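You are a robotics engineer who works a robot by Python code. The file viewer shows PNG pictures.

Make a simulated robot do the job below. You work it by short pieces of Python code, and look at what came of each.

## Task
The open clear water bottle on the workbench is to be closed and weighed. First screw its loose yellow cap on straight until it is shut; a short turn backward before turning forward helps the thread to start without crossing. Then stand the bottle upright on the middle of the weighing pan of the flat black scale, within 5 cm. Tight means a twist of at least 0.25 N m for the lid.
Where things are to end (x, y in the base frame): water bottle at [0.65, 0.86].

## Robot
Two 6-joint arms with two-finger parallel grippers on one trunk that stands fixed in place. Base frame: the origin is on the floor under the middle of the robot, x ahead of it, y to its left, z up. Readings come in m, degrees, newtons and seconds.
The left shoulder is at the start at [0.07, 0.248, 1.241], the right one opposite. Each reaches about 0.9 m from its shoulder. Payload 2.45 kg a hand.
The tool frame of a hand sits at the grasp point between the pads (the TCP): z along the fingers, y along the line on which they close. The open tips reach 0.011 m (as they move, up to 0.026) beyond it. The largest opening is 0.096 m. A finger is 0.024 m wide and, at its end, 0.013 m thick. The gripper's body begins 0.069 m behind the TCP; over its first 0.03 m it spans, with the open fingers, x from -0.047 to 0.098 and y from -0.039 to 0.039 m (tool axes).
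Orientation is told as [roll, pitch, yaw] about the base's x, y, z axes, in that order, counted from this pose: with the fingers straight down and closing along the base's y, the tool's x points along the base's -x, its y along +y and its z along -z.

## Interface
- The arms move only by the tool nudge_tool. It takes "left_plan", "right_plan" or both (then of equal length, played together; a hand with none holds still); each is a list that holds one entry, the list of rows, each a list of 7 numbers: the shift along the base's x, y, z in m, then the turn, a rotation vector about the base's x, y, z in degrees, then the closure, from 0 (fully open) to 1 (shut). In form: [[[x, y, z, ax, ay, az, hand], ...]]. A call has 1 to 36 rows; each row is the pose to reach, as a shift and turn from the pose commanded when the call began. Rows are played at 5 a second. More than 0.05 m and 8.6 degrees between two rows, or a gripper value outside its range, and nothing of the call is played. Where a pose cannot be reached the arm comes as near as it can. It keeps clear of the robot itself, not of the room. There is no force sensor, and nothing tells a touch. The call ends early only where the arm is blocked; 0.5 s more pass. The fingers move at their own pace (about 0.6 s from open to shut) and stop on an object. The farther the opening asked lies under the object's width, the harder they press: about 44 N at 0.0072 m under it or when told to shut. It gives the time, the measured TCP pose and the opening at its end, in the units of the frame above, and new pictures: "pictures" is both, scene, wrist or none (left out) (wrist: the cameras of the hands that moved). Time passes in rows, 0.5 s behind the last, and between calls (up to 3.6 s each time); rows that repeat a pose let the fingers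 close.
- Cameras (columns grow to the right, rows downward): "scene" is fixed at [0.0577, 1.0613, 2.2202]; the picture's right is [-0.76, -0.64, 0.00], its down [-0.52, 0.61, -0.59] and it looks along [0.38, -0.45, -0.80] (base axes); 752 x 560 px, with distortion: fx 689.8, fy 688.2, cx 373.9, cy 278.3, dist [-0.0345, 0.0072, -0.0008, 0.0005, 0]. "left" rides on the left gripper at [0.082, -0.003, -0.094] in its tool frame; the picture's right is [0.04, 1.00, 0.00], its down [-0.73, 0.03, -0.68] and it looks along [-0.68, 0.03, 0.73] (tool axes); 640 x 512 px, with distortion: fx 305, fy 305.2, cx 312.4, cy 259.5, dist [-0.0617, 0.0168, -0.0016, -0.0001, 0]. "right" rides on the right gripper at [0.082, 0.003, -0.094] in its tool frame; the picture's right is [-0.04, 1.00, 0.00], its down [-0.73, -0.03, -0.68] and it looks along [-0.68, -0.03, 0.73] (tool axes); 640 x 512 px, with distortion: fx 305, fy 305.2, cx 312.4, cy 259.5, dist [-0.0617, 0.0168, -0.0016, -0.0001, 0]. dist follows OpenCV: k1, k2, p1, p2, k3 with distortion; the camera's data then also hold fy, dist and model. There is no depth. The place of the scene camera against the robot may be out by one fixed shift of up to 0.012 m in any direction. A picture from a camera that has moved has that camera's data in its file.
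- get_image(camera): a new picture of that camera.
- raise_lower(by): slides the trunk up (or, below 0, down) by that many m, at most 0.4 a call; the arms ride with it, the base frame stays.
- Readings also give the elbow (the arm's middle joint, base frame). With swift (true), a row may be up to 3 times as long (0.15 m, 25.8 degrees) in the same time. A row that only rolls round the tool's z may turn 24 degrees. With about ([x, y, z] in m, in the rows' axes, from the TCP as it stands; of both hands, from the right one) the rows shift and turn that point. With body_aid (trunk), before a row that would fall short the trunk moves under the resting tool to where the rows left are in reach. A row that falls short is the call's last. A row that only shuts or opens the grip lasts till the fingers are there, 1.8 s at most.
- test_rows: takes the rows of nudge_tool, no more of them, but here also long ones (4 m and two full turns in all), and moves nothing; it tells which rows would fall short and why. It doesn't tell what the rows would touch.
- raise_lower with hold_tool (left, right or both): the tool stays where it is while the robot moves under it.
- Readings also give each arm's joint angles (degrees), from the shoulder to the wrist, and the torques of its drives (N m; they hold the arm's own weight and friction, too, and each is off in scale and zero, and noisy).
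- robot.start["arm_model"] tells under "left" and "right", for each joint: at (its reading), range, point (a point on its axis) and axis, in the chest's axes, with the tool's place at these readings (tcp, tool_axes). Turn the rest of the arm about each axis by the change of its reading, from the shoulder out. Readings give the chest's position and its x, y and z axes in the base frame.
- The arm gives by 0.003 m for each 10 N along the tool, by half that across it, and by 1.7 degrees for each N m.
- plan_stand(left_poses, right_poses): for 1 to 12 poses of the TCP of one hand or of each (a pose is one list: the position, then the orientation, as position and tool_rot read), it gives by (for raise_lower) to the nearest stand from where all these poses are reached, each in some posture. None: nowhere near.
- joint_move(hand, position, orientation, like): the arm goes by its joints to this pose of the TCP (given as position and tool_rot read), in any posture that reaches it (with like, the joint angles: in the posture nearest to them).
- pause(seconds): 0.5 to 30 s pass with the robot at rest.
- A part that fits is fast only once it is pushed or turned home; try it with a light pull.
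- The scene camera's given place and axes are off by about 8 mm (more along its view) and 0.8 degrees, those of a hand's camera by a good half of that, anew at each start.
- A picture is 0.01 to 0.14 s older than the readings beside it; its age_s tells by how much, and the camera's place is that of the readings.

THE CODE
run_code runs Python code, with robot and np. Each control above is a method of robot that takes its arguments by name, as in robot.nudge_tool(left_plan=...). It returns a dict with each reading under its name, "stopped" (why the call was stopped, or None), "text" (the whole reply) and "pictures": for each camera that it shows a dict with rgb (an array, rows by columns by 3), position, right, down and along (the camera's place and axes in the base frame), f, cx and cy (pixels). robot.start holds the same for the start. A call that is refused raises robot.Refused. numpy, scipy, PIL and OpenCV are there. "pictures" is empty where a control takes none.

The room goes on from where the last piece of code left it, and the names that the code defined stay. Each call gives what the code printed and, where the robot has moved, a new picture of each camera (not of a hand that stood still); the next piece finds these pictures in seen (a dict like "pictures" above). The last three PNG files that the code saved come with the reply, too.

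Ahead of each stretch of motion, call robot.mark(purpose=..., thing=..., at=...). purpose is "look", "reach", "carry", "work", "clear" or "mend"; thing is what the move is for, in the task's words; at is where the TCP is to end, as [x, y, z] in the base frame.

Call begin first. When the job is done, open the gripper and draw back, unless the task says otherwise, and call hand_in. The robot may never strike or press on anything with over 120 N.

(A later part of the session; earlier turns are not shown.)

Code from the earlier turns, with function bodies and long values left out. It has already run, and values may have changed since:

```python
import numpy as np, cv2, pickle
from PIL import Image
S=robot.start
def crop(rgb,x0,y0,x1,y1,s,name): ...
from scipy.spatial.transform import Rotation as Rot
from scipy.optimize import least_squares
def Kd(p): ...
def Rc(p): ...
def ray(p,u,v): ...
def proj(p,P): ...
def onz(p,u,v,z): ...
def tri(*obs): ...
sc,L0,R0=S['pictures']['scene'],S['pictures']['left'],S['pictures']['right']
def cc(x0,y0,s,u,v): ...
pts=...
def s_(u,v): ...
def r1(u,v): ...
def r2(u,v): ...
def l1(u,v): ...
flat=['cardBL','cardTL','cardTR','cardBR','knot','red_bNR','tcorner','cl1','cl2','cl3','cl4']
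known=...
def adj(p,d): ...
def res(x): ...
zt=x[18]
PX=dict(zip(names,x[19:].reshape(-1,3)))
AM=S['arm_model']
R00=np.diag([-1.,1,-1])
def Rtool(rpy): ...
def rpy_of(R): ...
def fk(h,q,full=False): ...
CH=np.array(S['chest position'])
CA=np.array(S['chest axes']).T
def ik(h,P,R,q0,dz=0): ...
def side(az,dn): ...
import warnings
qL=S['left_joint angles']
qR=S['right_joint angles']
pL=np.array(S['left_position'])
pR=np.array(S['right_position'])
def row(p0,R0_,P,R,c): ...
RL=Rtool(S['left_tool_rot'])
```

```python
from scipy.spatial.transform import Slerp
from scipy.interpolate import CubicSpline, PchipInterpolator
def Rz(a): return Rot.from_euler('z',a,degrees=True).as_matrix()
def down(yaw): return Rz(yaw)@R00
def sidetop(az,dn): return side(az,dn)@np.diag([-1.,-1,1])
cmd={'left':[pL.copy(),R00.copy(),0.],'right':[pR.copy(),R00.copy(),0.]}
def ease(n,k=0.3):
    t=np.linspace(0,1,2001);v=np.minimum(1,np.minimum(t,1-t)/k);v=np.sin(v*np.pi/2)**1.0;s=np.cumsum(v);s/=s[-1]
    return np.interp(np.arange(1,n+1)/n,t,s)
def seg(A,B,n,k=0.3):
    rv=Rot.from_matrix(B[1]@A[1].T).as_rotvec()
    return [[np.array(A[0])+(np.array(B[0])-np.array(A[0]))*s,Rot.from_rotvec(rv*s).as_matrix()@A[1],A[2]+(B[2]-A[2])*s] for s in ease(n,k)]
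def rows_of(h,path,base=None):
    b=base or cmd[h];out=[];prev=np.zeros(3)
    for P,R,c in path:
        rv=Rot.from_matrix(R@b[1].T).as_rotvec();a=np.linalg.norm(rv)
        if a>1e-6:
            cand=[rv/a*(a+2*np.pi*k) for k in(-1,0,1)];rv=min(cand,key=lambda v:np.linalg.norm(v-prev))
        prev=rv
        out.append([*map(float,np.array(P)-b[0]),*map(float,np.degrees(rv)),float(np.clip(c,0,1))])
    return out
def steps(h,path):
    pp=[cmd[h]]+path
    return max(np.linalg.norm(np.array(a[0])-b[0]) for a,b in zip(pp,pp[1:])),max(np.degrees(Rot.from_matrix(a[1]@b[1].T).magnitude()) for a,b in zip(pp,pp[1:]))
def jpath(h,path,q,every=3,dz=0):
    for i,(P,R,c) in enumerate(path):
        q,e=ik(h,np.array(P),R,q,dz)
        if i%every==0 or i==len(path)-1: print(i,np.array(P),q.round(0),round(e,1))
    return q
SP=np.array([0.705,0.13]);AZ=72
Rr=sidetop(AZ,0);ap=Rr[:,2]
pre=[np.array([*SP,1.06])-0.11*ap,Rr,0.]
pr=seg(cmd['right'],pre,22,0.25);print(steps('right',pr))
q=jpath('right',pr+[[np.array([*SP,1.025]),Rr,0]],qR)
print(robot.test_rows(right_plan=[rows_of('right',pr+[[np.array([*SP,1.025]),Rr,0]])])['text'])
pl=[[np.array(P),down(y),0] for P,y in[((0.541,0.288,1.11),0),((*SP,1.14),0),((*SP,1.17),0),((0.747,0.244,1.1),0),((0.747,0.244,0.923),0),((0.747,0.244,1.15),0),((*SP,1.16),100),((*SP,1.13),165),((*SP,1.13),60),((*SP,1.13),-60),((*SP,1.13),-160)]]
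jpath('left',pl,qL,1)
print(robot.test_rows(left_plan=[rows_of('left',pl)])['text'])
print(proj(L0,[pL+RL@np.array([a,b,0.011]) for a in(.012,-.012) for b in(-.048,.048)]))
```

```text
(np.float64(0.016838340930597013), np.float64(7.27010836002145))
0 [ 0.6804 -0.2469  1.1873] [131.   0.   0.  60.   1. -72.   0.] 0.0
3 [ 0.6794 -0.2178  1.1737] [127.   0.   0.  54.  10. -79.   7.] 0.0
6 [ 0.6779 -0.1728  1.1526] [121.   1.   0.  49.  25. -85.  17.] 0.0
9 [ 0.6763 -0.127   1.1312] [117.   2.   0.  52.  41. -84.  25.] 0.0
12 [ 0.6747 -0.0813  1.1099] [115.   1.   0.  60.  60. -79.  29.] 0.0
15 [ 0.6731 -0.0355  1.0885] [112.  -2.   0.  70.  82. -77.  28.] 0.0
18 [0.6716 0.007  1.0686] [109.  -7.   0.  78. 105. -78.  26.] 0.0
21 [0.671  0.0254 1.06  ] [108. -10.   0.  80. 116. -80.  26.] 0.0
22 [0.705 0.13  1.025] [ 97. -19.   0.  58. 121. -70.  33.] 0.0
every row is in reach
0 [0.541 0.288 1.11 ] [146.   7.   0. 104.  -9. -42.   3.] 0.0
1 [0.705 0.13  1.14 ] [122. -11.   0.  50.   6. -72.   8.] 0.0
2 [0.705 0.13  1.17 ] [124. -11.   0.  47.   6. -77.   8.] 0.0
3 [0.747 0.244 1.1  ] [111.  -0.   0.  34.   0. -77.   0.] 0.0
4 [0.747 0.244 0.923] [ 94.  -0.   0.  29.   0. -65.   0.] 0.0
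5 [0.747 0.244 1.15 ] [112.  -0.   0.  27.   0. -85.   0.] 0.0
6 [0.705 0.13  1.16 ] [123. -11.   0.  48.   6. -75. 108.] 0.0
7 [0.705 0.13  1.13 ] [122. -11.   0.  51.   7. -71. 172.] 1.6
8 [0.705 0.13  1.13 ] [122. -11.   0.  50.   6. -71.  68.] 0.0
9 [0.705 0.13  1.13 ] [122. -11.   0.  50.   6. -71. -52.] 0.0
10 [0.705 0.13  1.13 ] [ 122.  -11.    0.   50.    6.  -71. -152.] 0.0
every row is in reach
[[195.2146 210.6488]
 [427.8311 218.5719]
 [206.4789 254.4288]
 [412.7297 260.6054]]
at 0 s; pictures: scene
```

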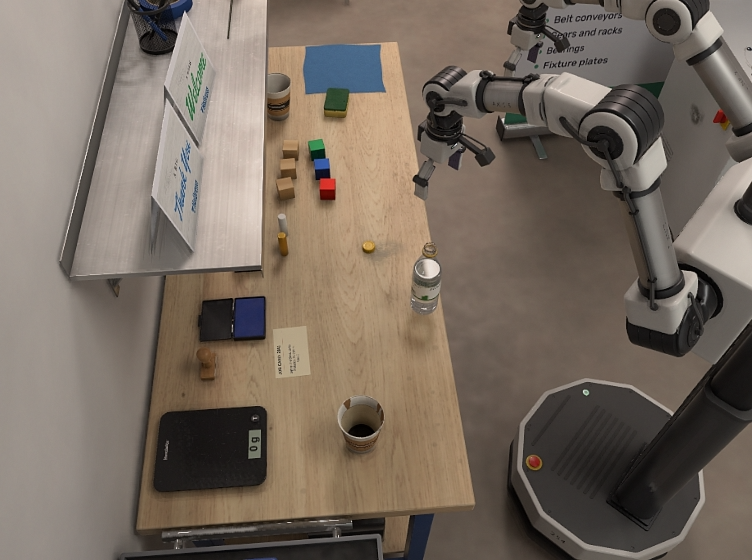

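```python
LOG=[]
def go(left=None,right=None,pictures='both',**kw):
    a={}
    if left is not None and right is not None:
        n=max(len(left),len(right));left=left+[left[-1]]*(n-len(left));right=right+[right[-1]]*(n-len(right))
    if left is not None: a['left_plan']=[rows_of('left',left)]
    if right is not None: a['right_plan']=[rows_of('right',right)]
    r=robot.nudge_tool(pictures=pictures,**a,**kw)
    if left is not None: cmd['left']=[np.array(left[-1][0],float),left[-1][1].copy(),left[-1][2]]
    if right is not None: cmd['right']=[np.array(right[-1][0],float),right[-1][1].copy(),right[-1][2]]
    LOG.append(r);print(r['text'])
    for h in('left','right'):
        print(h,'err mm',(np.array(r[h+'_position'])-cmd[h][0])*1000,'deg',np.degrees(Rot.from_matrix(Rtool(r[h+'_tool_rot'])@cmd[h][1].T).as_rotvec()))
    return r
def clo(w): return 1-w/0.096
robot.mark(purpose='reach',thing='water bottle',at=[0.541,0.288,1.112])
r1_=go(left=seg(cmd['left'],[np.array([0.541,0.288,1.16]),down(0),clo(0.06)],22,0.3),right=pr)
```

```text
time_s: 6.0
left_position: [0.5391, 0.2884, 1.1609]
left_tool_rot: [-0.1, 0.3, -0.1]
left_width: 0.0601
left_joint angles: [150.8, 6.6, 0.0, 102.0, -7.5, -49.0, 1.7]
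left_joint torques: [16.35, -2.54, -1.15, -6.04, 0.01, 0.15, 0.06]
left_elbow: [0.2805, 0.2921, 1.5504]
right_position: [0.6691, 0.026, 1.061]
right_tool_rot: [-32.9, 89.8, -140.8]
right_width: 0.096
right_joint angles: [108.3, -9.7, 0.0, 80.9, 115.6, -80.4, 25.6]
right_joint torques: [18.18, 4.59, -1.23, -4.76, 0.27, -0.85, 0.36]
right_elbow: [0.4322, -0.1874, 1.3256]
left joints allow a turn about the tool's z of: [170.0, -170.0]
right joints allow a turn about the tool's z of: [140.0, -190.0]
trunk travel left (down, up): [-0.725, 0.115]
chest position: [0.0052, 0.0006, 1.2397]
chest axes: [[1.0, 0.0, -0.0041], [0.0, 1.0, -0.0007], [0.0041, 0.0007, 1.0]]
left err mm [-1.9  0.4  0.9] deg [-0.0997  0.3001 -0.0997]
right err mm [-1.9081  0.6162  1.    ] deg [-0.1263  0.1551  0.1   ]
at 6 s; pictures: scene, right, left
```

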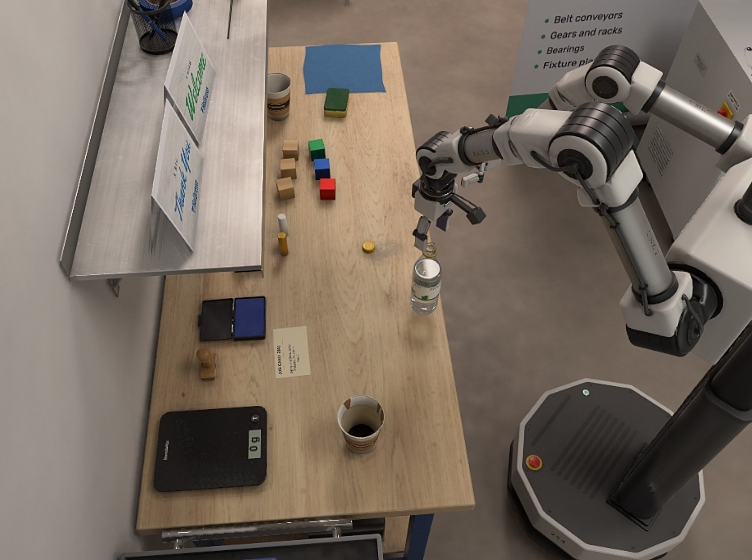

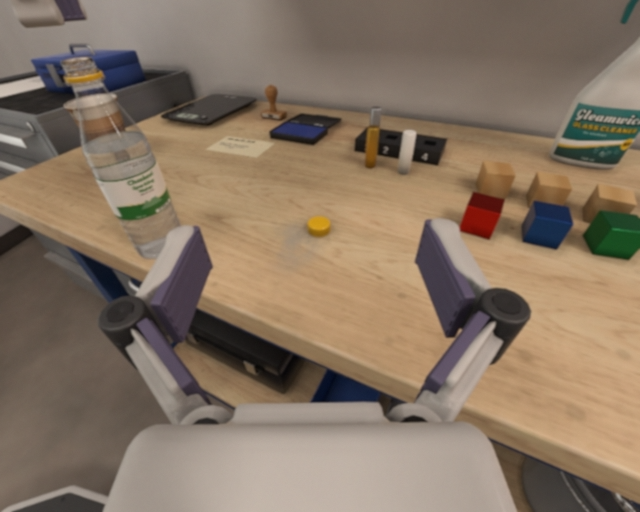

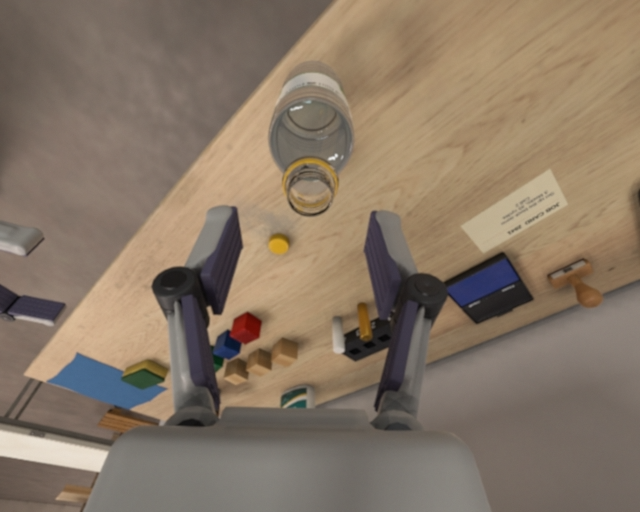

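```python
for h in('left','right'): cmd[h][0]=cmd[h][0]+np.array([-0.0019,0.0005,0.001])
L1,R1,S1=[r1_['pictures'][k] for k in('left','right','scene')]
crop(L1['rgb'],200,140,420,280,6,'a.png')
crop(R1['rgb'],10,0,210,270,4,'b.png')
crop(L0['rgb'],150,200,470,320,4,'c.png')
```

```text
at 6 s; pictures: a.png, b.png, c.png
```

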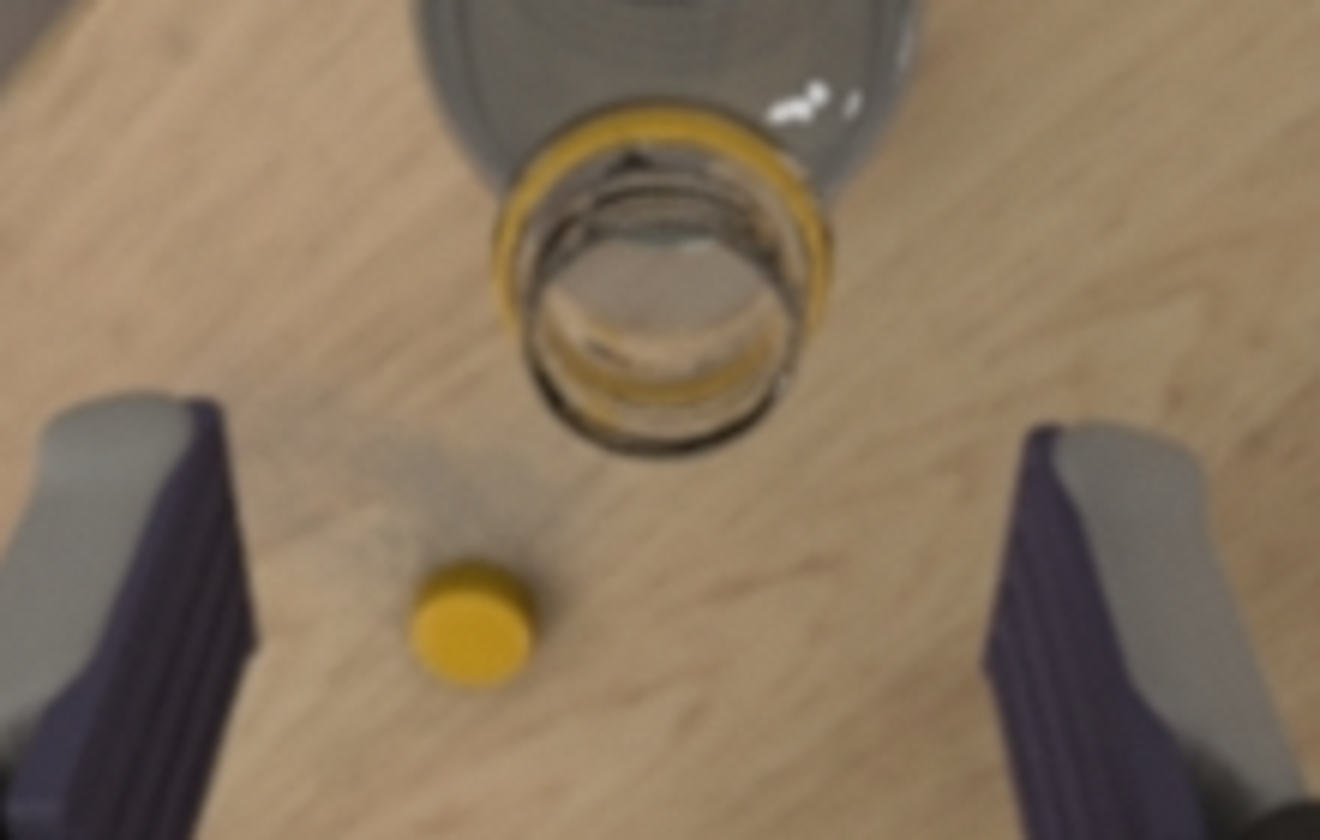

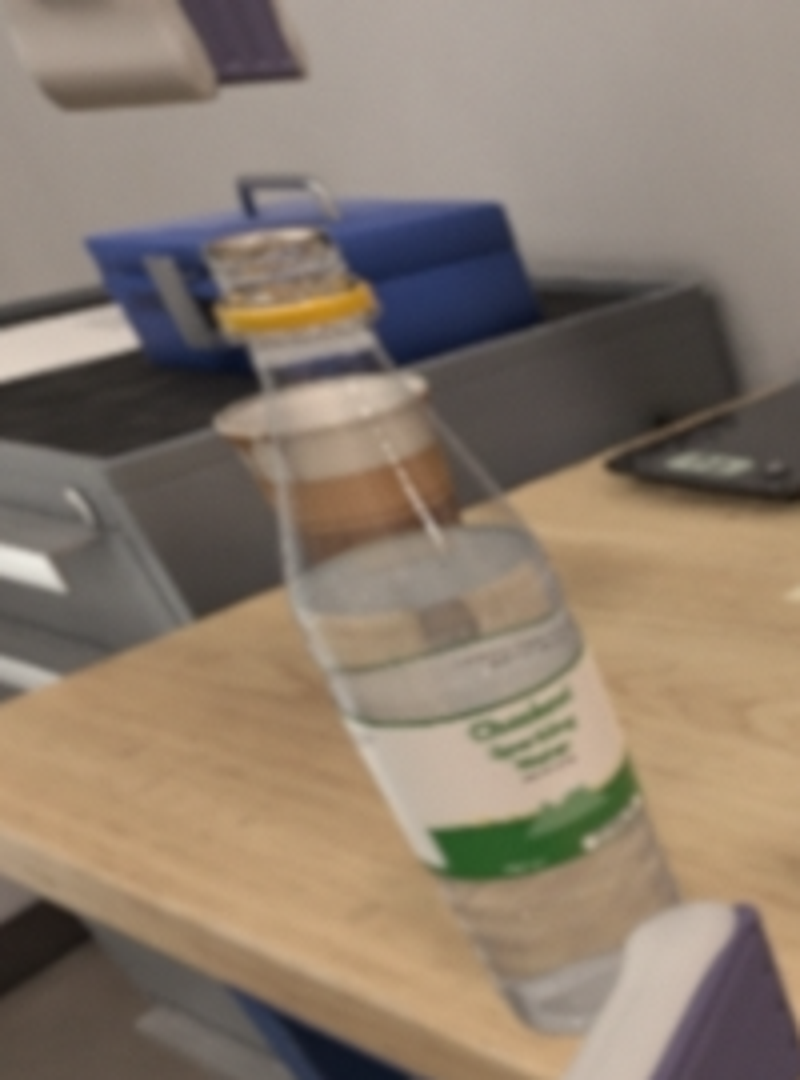

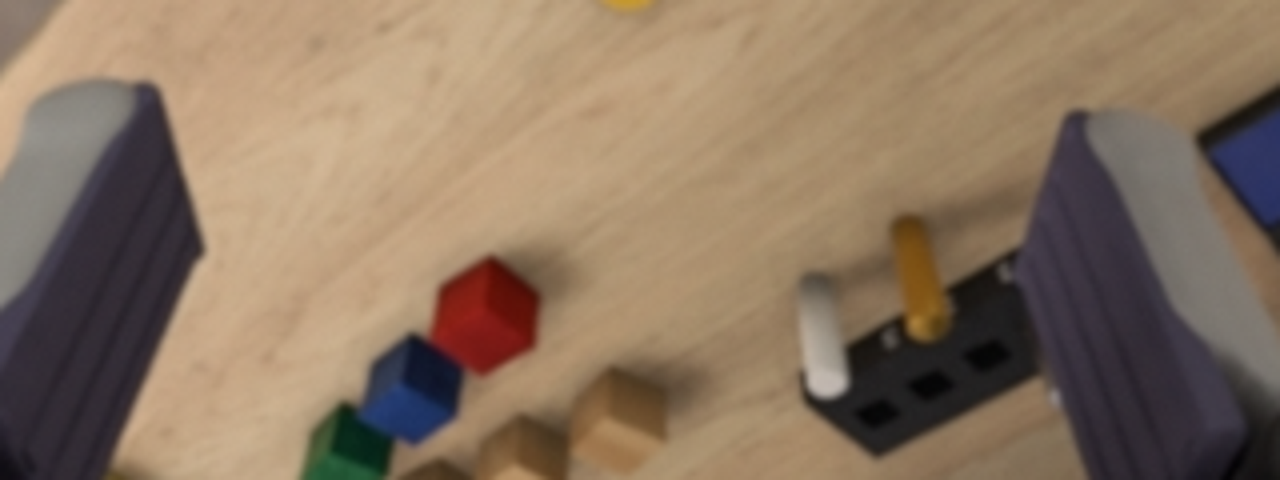

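```python
crop(L1['rgb'],440,150,640,340,5,'a.png')
crop(R1['rgb'],190,70,450,250,5,'b.png')
crop(L1['rgb'],10,290,390,420,4,'c.png')
```

```text
at 6 s; pictures: a.png, b.png, c.png
```

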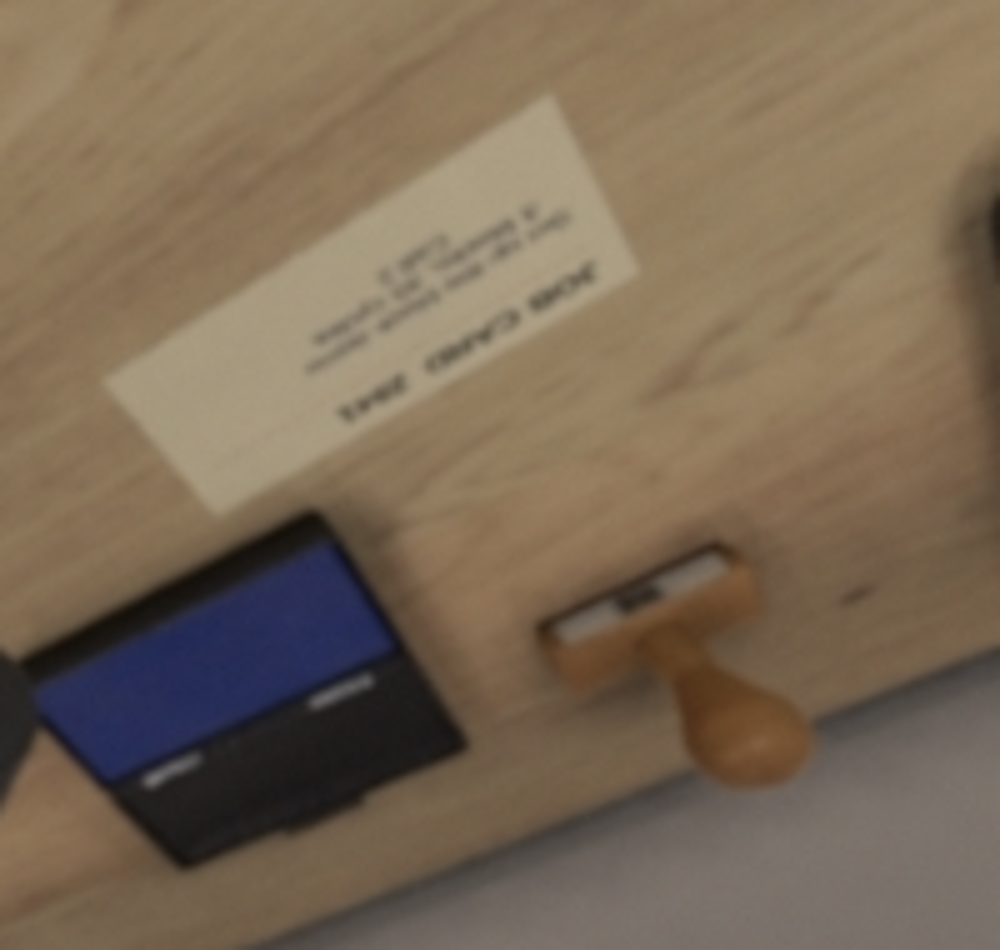

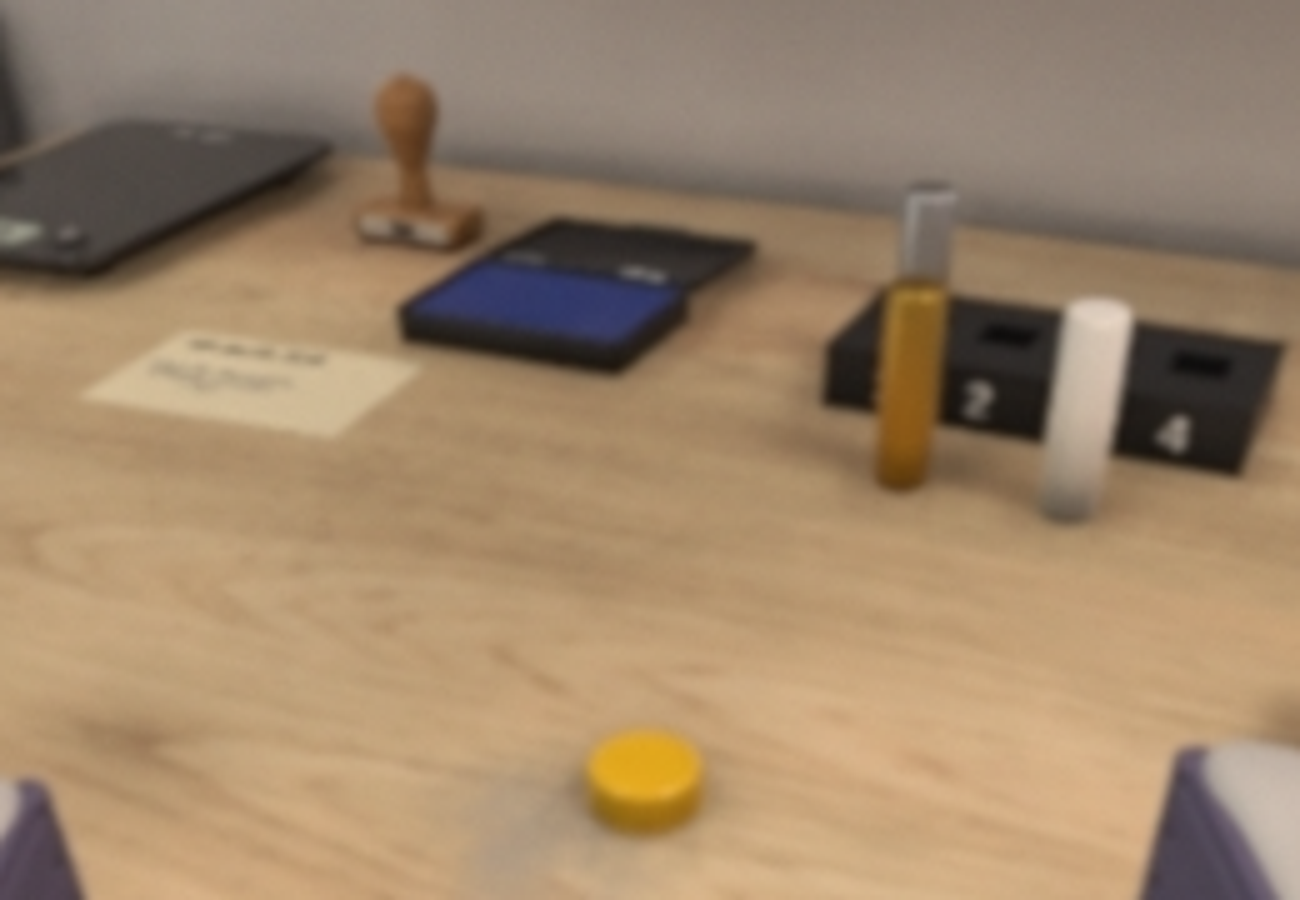

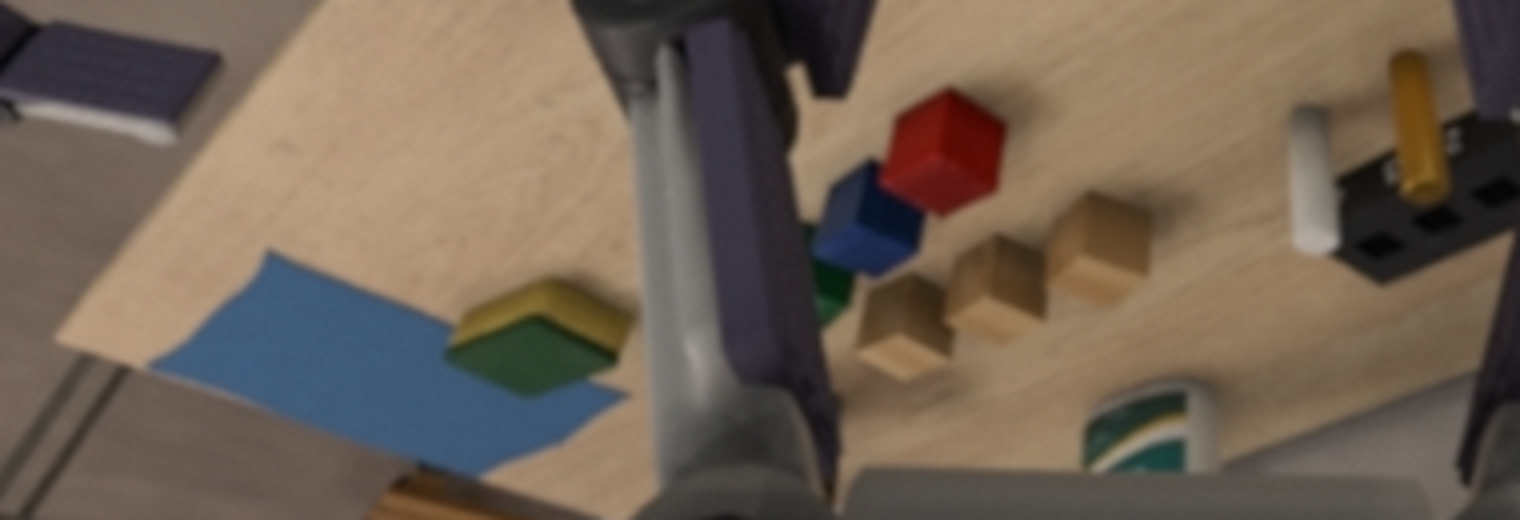

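```python
crop(R1['rgb'],150,200,530,290,4,'a.png')
VW={}  # name -> (camera, picture, reading)
def addview(n,cam,p,r): VW[n]=(cam,p,r)
addview('s','scene',sc,S);addview('l','left',L0,S);addview('r','right',R0,S)
addview('l1','left',L1,r1_);addview('r1','right',R1,r1_)
def ob(v,x0,y0,s): return lambda u,w:(v,*cc(x0,y0,s,u,w))
A=ob('l1',440,150,5);B=ob('r1',190,70,5);Cc=ob('l1',10,290,4);D=ob('l1',200,140,6);E=ob('r1',10,0,4)
add={'cardBL':[A(640,272),B(188,329)],'cardTL':[A(219,517),B(424,367)],'cardTR':[A(103,381),B(332,437)],'cardBR':[A(551,93),B(80,399)],
'knot':[A(855,598)],'stamp':[A(748,735),B(406,104)],'wpeg':[Cc(1316,238),B(1099,312)],'opeg':[Cc(1423,186),B(918,291)],
'red_tFR':[Cc(880,176)],'red_tNL':[Cc(998,188)],'red_tFL':[Cc(940,216)],'red_bNR':[Cc(950,87)],
'cl1':[Cc(268,249)],'cl2':[Cc(148,368)],'cl4':[Cc(630,396)],'tcorner':[Cc(54,341)],
'cap':[D(473,635),B(645,764)],'ring':[D(663,256),E(297,306)],'mouth':[D(662,338),E(270,243)]}
for k,v in add.items(): pts[k]=pts[k]+v
# finger corner observations: (view, hand, reading, sx, sy, u, v)
F0=ob('l',150,200,4)
fing=[('l','left',S,1,-1,*F0(156,84)[1:]),('l','left',S,-1,-1,*F0(205,253)[1:]),('l','left',S,1,1,*F0(1067,111)[1:]),('l','left',S,-1,1,*F0(1018,268)[1:]),
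('l1','left',r1_,1,-1,*D(221,400)[1:]),('l1','left',r1_,-1,-1,*D(259,645)[1:]),('l1','left',r1_,1,1,*D(1028,427)[1:]),('l1','left',r1_,-1,1,*D(982,662)[1:]),
('r1','left',r1_,-1,1,*E(303,77)[1:])]
```

```text
at 6 s; pictures: a.png
```

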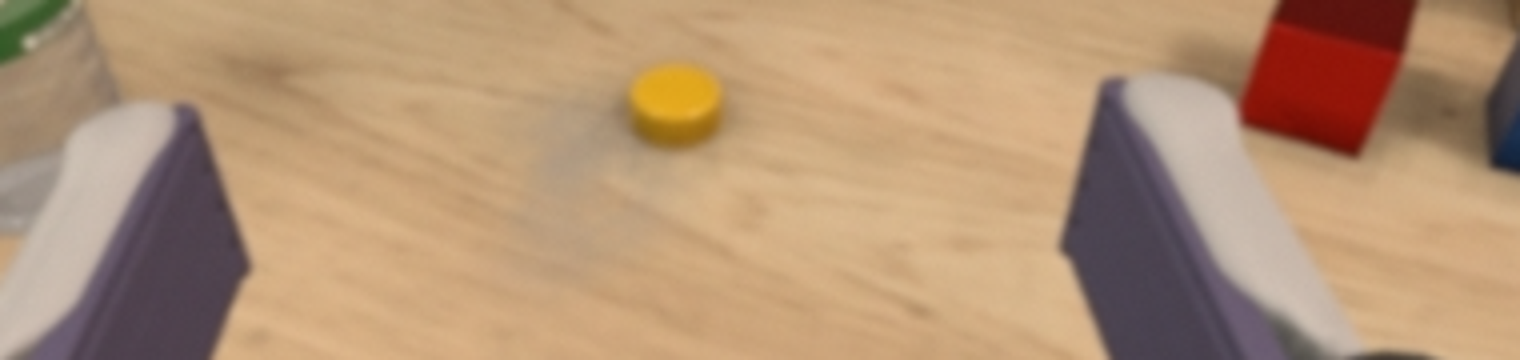

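```python
G=ob('r1',150,200,4)
fing+=[('r1','right',r1_,1,-1,*G(196,105)[1:]),('r1','right',r1_,-1,-1,*G(251,268)[1:]),('r1','right',r1_,1,1,*G(1103,79)[1:]),('r1','right',r1_,-1,1,*G(1060,247)[1:]),
 ('l1','right',r1_,-1,1,*Cc(221,57)[1:])]
pts['red_bNR'].append(G(1240,121));pts['red_tNR'].append(G(1270,23));pts['red_tFR'].append(G(1403,53))
def adjc(p,d,e=np.zeros(6)):
    q=dict(p);M=Rc(p);q['position']=np.array(p['position'])+M.T@d[:3]+e[:3]
    M2=Rot.from_rotvec(e[3:]).as_matrix()@M.T@Rot.from_rotvec(d[3:]).as_matrix()
    q['right'],q['down'],q['along']=M2.T;return q
def tipz(w,t):  # tip reach as function of opening; t = reach at 0.06, 0.03
    return np.interp(w,[0.0,0.033,0.06,0.096],[0.026,t[1],t[0],0.011])
CI={'scene':0,'left':1,'right':2}
def BA(verbose=True):
    global DC,PX,zt,FT,EV
    names=list(pts);vn=[v for v in VW if VW[v][0]!='scene'];nv=len(vn)
    X0=np.array([PX[k] if k in PX else tri(*[(VW[c][1],u,v) for c,u,v in pts[k]])[0] for k in names])
    def res(x):
        d=x[:18].reshape(3,6);z=x[18];a=x[19];t=x[20:22];ev=dict(zip(vn,x[22:22+6*nv].reshape(-1,6)));X=x[22+6*nv:].reshape(-1,3)
        Cs={v:adjc(VW[v][1],d[CI[VW[v][0]]],ev.get(v,np.zeros(6))) for v in VW};r=[]
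        for v in VW:
            ii=[(i,u,w) for i,k in enumerate(names) for c,u,w in pts[k] if c==v]
            if ii: r+=list(((proj(Cs[v],X[[i[0] for i in ii]])-np.array([i[1:] for i in ii]))/0.45).ravel())
        for k,P in zip(names,X):
            if k in flat: r.append((P[2]-z-(0.002 if k.startswith('cl') else 0))/0.0007)
        for P,uv in known: r+=list((proj(Cs['s'],P)[0]-uv)/1.2)
        for v,h,rd,sx,sy,u,w in fing:
            wd=rd[h+'_width'];P=np.array(rd[h+'_position'])+Rtool(rd[h+'_tool_rot'])@np.array([sx*a,sy*wd/2,tipz(wd,t)])
            cam=adjc(VW[v][1],d[CI[h]]) if VW[v][0]==h else Cs[v]
            r+=list((proj(cam,P)[0]-[u,w])/0.7)
        r+=list(d[0,:3]/0.008)+list(d[0,3:]/np.radians(0.6))
        for i in(1,2): r+=list(d[i,:3]/0.003)+list(d[i,3:]/np.radians(0.35))
        for e in ev.values(): r+=list(e[:3]/0.0003)+list(e[3:]/np.radians(0.06))
        r+=[(a-0.0115)/0.001,(t[0]-0.022)/0.003,(t[1]-0.0255)/0.0007]
        return np.array(r)
    o=least_squares(res,np.r_[np.zeros(18),0.897,0.0115,0.022,0.0255,np.zeros(6*nv),X0.ravel()],x_scale=0.001,loss='soft_l1',f_scale=2)
    x=o.x;sd=np.sqrt(np.diag(np.linalg.inv(o.jac.T@o.jac)))
    DC=dict(zip(CI,x[:18].reshape(3,6)));zt=x[18];FT=x[19:22];PX=dict(zip(names,x[22+6*nv:].reshape(-1,3)));SD=dict(zip(names,sd[22+6*nv:].reshape(-1,3)))
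    EV=dict(zip(vn,x[22:22+6*nv].reshape(-1,6)))
    print('cost',o.cost,len(o.fun),len(x),'max',np.abs(o.fun).max())
    for c in DC: print(c,DC[c][:3]*1000,np.degrees(DC[c][3:]))
    print('table',zt,sd[18],'finger',FT,sd[19:22])
    for k in names:
        if k.startswith(('cap','ring','mouth')): print(k,PX[k],SD[k]*1000)
def cal(cam,p): return adjc(p,DC[cam])
BA()
def circ(c,r,n=72,R=np.eye(3)):
    a=np.linspace(0,2*np.pi,n);return np.array(c)+(R@np.array([r*np.cos(a),r*np.sin(a),0*a])).T
def overlay(p,curves,box,s,name):
    x0,y0,x1,y1=box;im=np.array(Image.fromarray(p['rgb'][y0:y1,x0:x1]).resize(((x1-x0)*s,(y1-y0)*s),Image.BICUBIC))
    for i,c in enumerate(curves):
        uv=(proj(p,c)-[x0,y0]+.5)*s-.5
        for u,v in uv: cv2.circle(im,(int(round(u)),int(round(v))),1,[(255,0,0),(0,255,0),(0,80,255),(255,0,255),(0,255,255),(255,255,255)][i%6],-1)
    Image.fromarray(im).save(name)
m=PX['mouth'];g=PX['ring']
cv=[circ(m,0.0125),circ(g+[0,0,.002],0.0158),circ(g-[0,0,.002],0.0158),circ([*g[:2],zt+0.13],0.031),circ([*g[:2],zt+0.06],0.031),circ([*g[:2],zt],0.028)]
overlay(cal('left',L1),cv,(250,50,370,230),6,'a.png');overlay(cal('right',R1),cv,(40,40,200,270),5,'b.png')
```

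```text
cost 70.024022799513 252 109 max 3.386870107394265
scene [7.7144 5.3697 4.3589] [ 0.0537  0.2809 -0.4532]
left [ 5.501  -3.9248 -2.3981] [-0.2227 -0.5157  0.1355]
right [-1.732  -3.243  -3.0995] [ 0.1867  0.2601 -0.2923]
table 0.9000626914357714 0.0009267882771839867 finger [0.0119 0.0238 0.0255] [0.0001 0.0003 0.0007]
cap [0.7419 0.247  0.9113] [0.6723 0.608  0.8621]
ring [0.5369 0.2907 1.0973] [0.3847 0.3696 0.5354]
mouth [0.5376 0.2906 1.1098] [0.3654 0.3563 0.4654]
at 6 s; pictures: a.png, b.png
```

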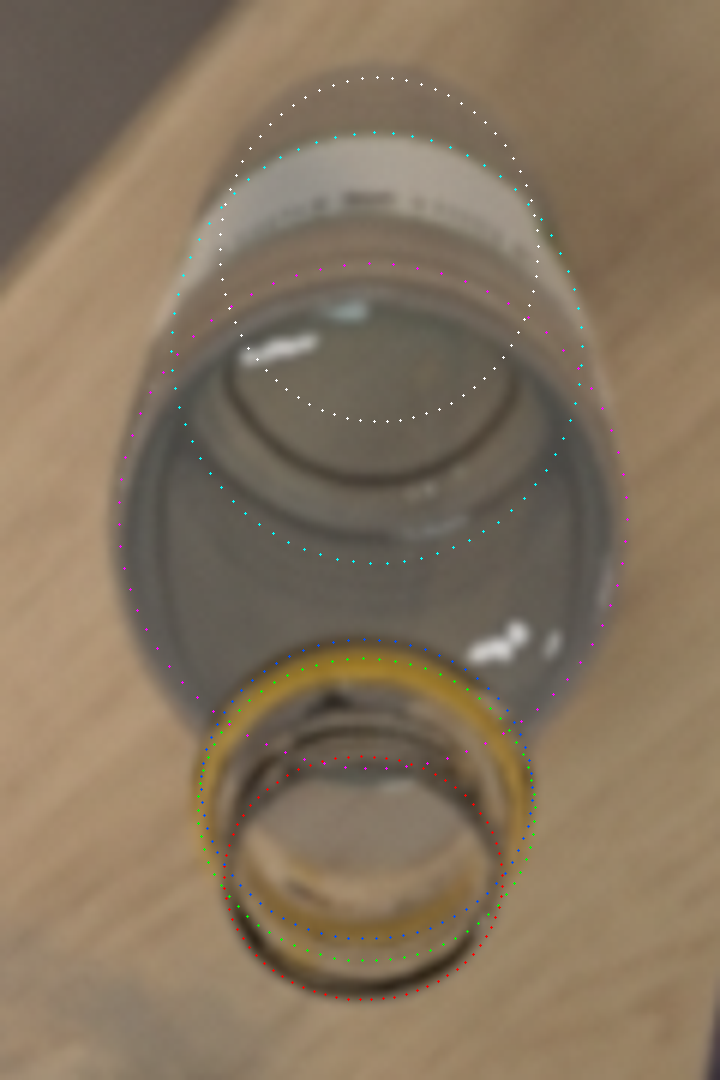

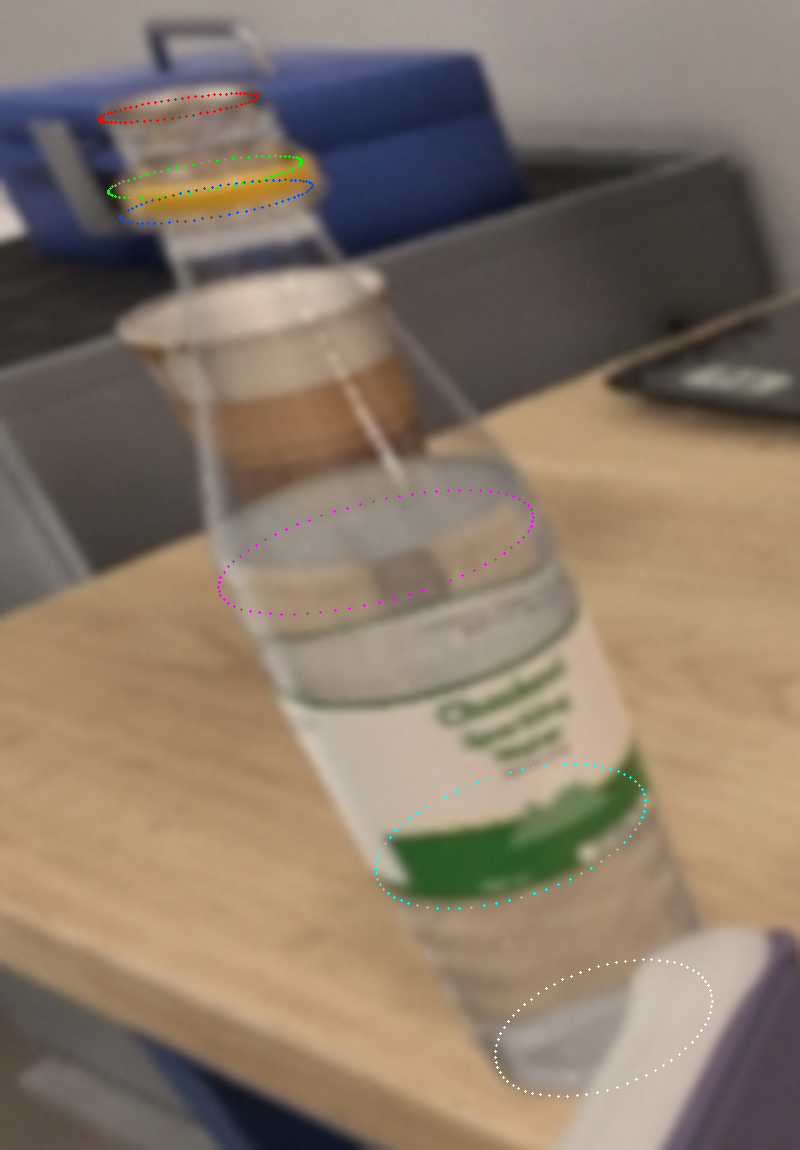

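```python
robot.mark(purpose='reach',thing='water bottle',at=[0.5373,0.2907,1.115])
T=[np.array([0.5373,0.2907,1.115]),down(0),clo(0.048)]
p=seg(cmd['left'],T,6,0.45)
p+=[[T[0],T[1],clo(w)] for w in(0.036,0.028,0.02,0.02)]
r2_=go(left=p)
crop(r2_['pictures']['left']['rgb'],220,130,400,290,6,'a.png')
crop(robot.get_image(camera='right')['pictures']['right']['rgb'],10,0,170,140,6,'b.png')
```

```text
time_s: 9.2
left_position: [0.5365, 0.2897, 1.115]
left_tool_rot: [-0.2, 0.2, -0.1]
left_width: 0.0268
left_joint angles: [146.7, 7.3, 0.0, 104.7, -8.8, -42.0, 2.6]
left_joint torques: [17.8, -2.94, -1.04, -5.27, 0.05, -0.01, 0.05]
left_elbow: [0.3016, 0.2962, 1.5375]
right_position: [0.6695, 0.0256, 1.0607]
right_tool_rot: [-36.9, 89.6, -144.8]
right_width: 0.096
right_joint angles: [108.2, -9.6, 0.0, 80.9, 115.5, -80.4, 25.6]
right_joint torques: [18.63, 2.76, -1.3, -4.66, 0.42, -0.76, 0.44]
right_elbow: [0.4332, -0.1858, 1.3265]
left joints allow a turn about the tool's z of: [170.0, -170.0]
trunk travel left (down, up): [-0.725, 0.115]
chest position: [0.0057, 0.0007, 1.2397]
chest axes: [[1.0, -0.0001, -0.0045], [0.0, 1.0, -0.0008], [0.0045, 0.0008, 1.0]]
left err mm [-0.8 -1.   0. ] deg [-0.1998  0.2002 -0.0997]
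right err mm [ 0.3919 -0.2838 -0.3   ] deg [-0.2303  0.3271  0.1   ]
at 9 s; pictures: scene, right, left, a.png, b.png
```

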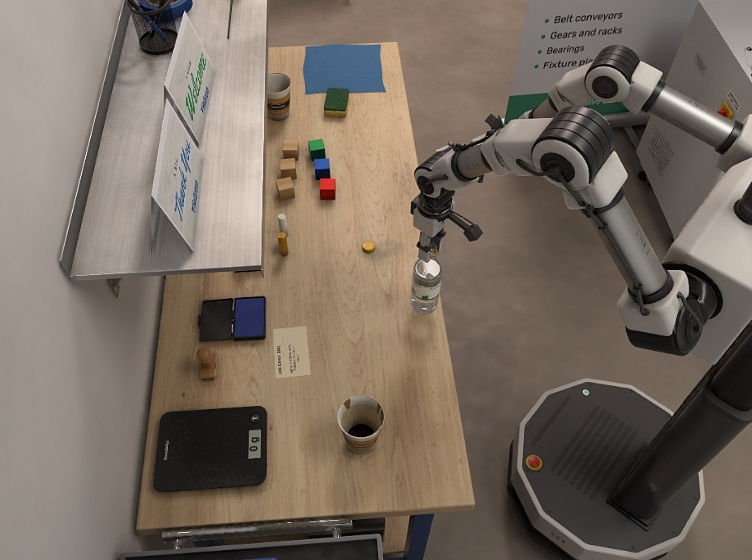

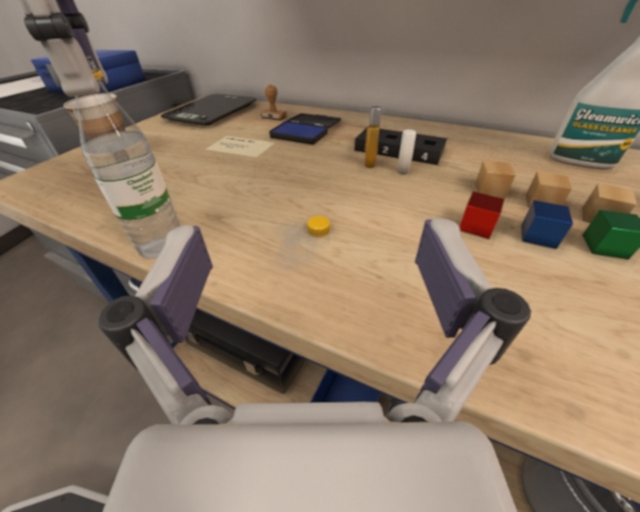

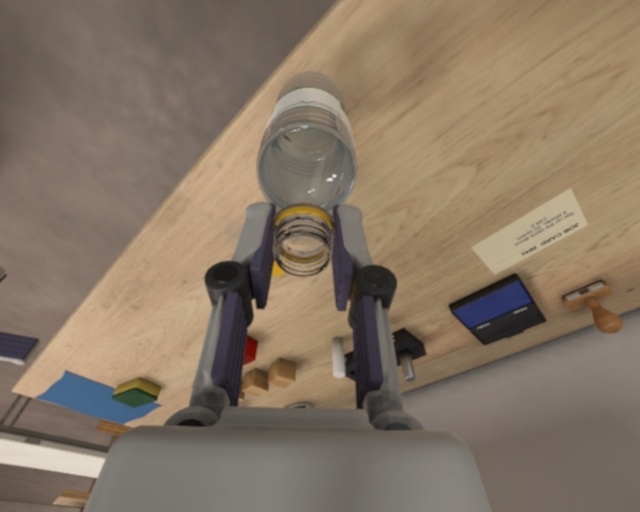

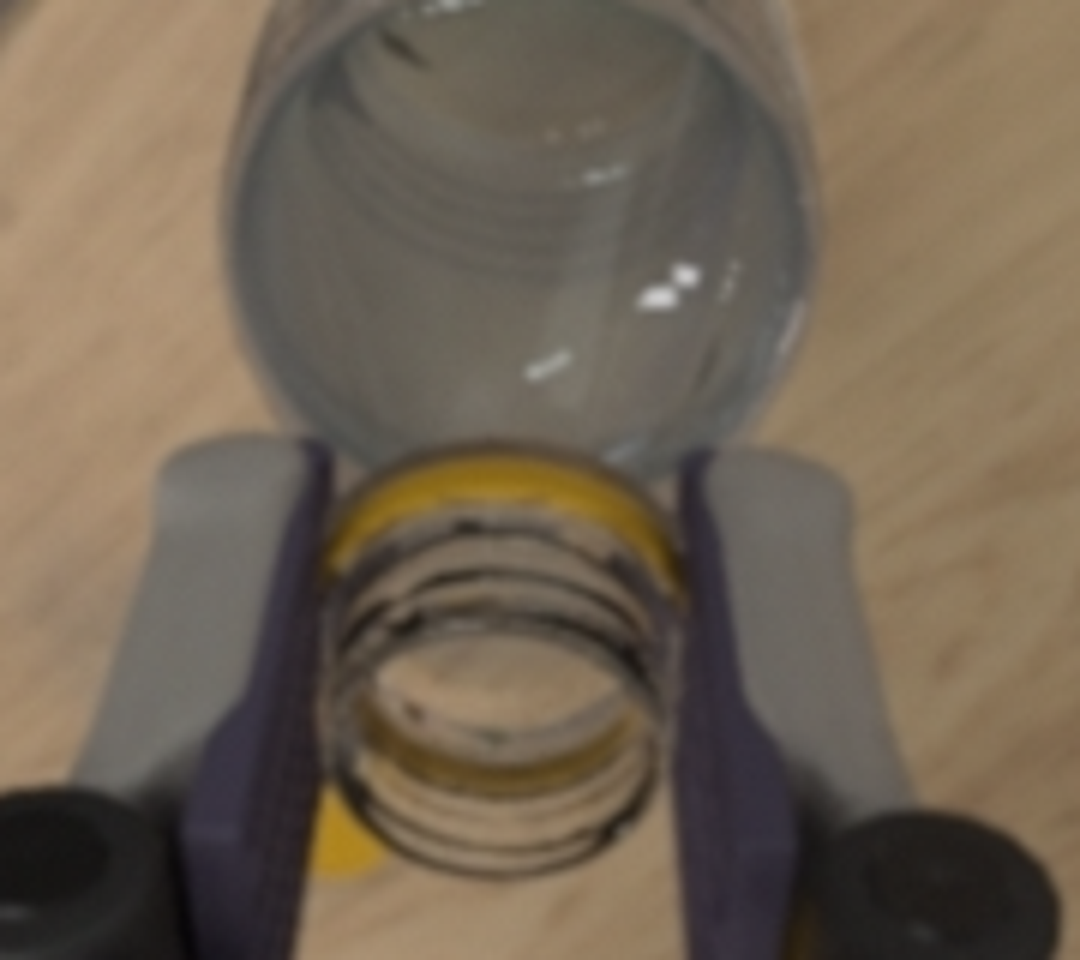

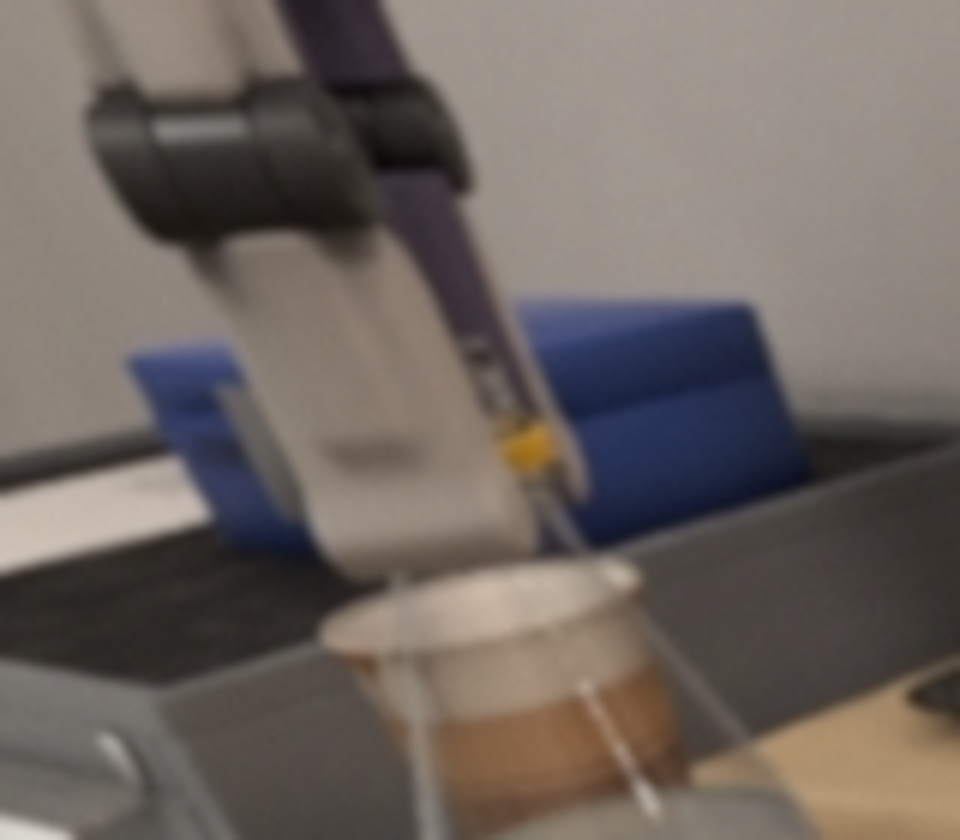

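```python
L2=r2_['pictures']['left']
def arc(A,B,n,lift,a=0.22,b=0.25):
    # lift, travel and lower blended into one flowing path
    t=np.arange(1,n+1)/n;ss=lambda u:(lambda v:v*v*(3-2*v))(np.clip(u,0,1))
    s=ss((t-a*0.5)/(1-a*0.5-b*0.6));up=ss(t/a);dn=ss((t-(1-b))/b)
    rv=Rot.from_matrix(B[1]@A[1].T).as_rotvec();out=[]
    for si,u,d in zip(s,up,dn):
        P=np.array(A[0])+(np.array(B[0])-A[0])*si
        P[2]=A[0][2]+(lift-A[0][2])*u+(B[0][2]-lift)*d
        out.append([P,Rot.from_rotvec(rv*si).as_matrix()@A[1],A[2]+(B[2]-A[2])*si])
    return out
T=[np.array([*SP,1.1147]),down(0),cmd['left'][2]]
p=arc(cmd['left'],T,20,1.135)
print(steps('left',p),robot.test_rows(left_plan=[rows_of('left',p)])['text'])
robot.mark(purpose='carry',thing='water bottle',at=T[0].tolist())
r3_=go(left=p)
L3=r3_['pictures']['left'];R3=robot.get_image(camera='right')['pictures']['right']
crop(L3['rgb'],220,50,400,290,4,'a.png');crop(R3['rgb'],230,0,410,330,3,'b.png')
```

```text
(np.float64(0.02350041255170297), np.float64(0.0)) every row is in reach
time_s: 13.6
left_position: [0.7072, 0.1281, 1.1156]
left_tool_rot: [-0.1, 0.0, 0.0]
left_width: 0.0268
left_joint angles: [121.4, -11.7, 0.0, 51.5, 6.5, -69.1, 7.7]
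left_joint torques: [25.86, 3.2, -1.04, -7.93, -0.01, 0.2, 0.05]
left_elbow: [0.3991, 0.1703, 1.4032]
right_position: [0.6684, 0.0245, 1.0612]
right_tool_rot: [-44.7, 89.7, -152.7]
right_width: 0.096
right_joint angles: [108.4, -9.7, 0.0, 81.2, 115.6, -80.5, 25.4]
right_joint torques: [17.84, 3.5, -0.43, -4.4, 0.24, -0.8, 0.52]
right_elbow: [0.4296, -0.1832, 1.3284]
left joints allow a turn about the tool's z of: [180.0, -160.0]
trunk travel left (down, up): [-0.725, 0.115]
chest position: [0.0073, -0.0011, 1.2401]
chest axes: [[1.0, 0.0, -0.0055], [0.0, 1.0, -0.0001], [0.0055, 0.0001, 1.0]]
left err mm [ 2.2 -1.9  0.9] deg [-0.1  0.   0. ]
right err mm [-0.7081 -1.3838  0.2   ] deg [-0.1376  0.2666  0.    ]
at 14 s; pictures: scene, right, left, a.png, b.png
```

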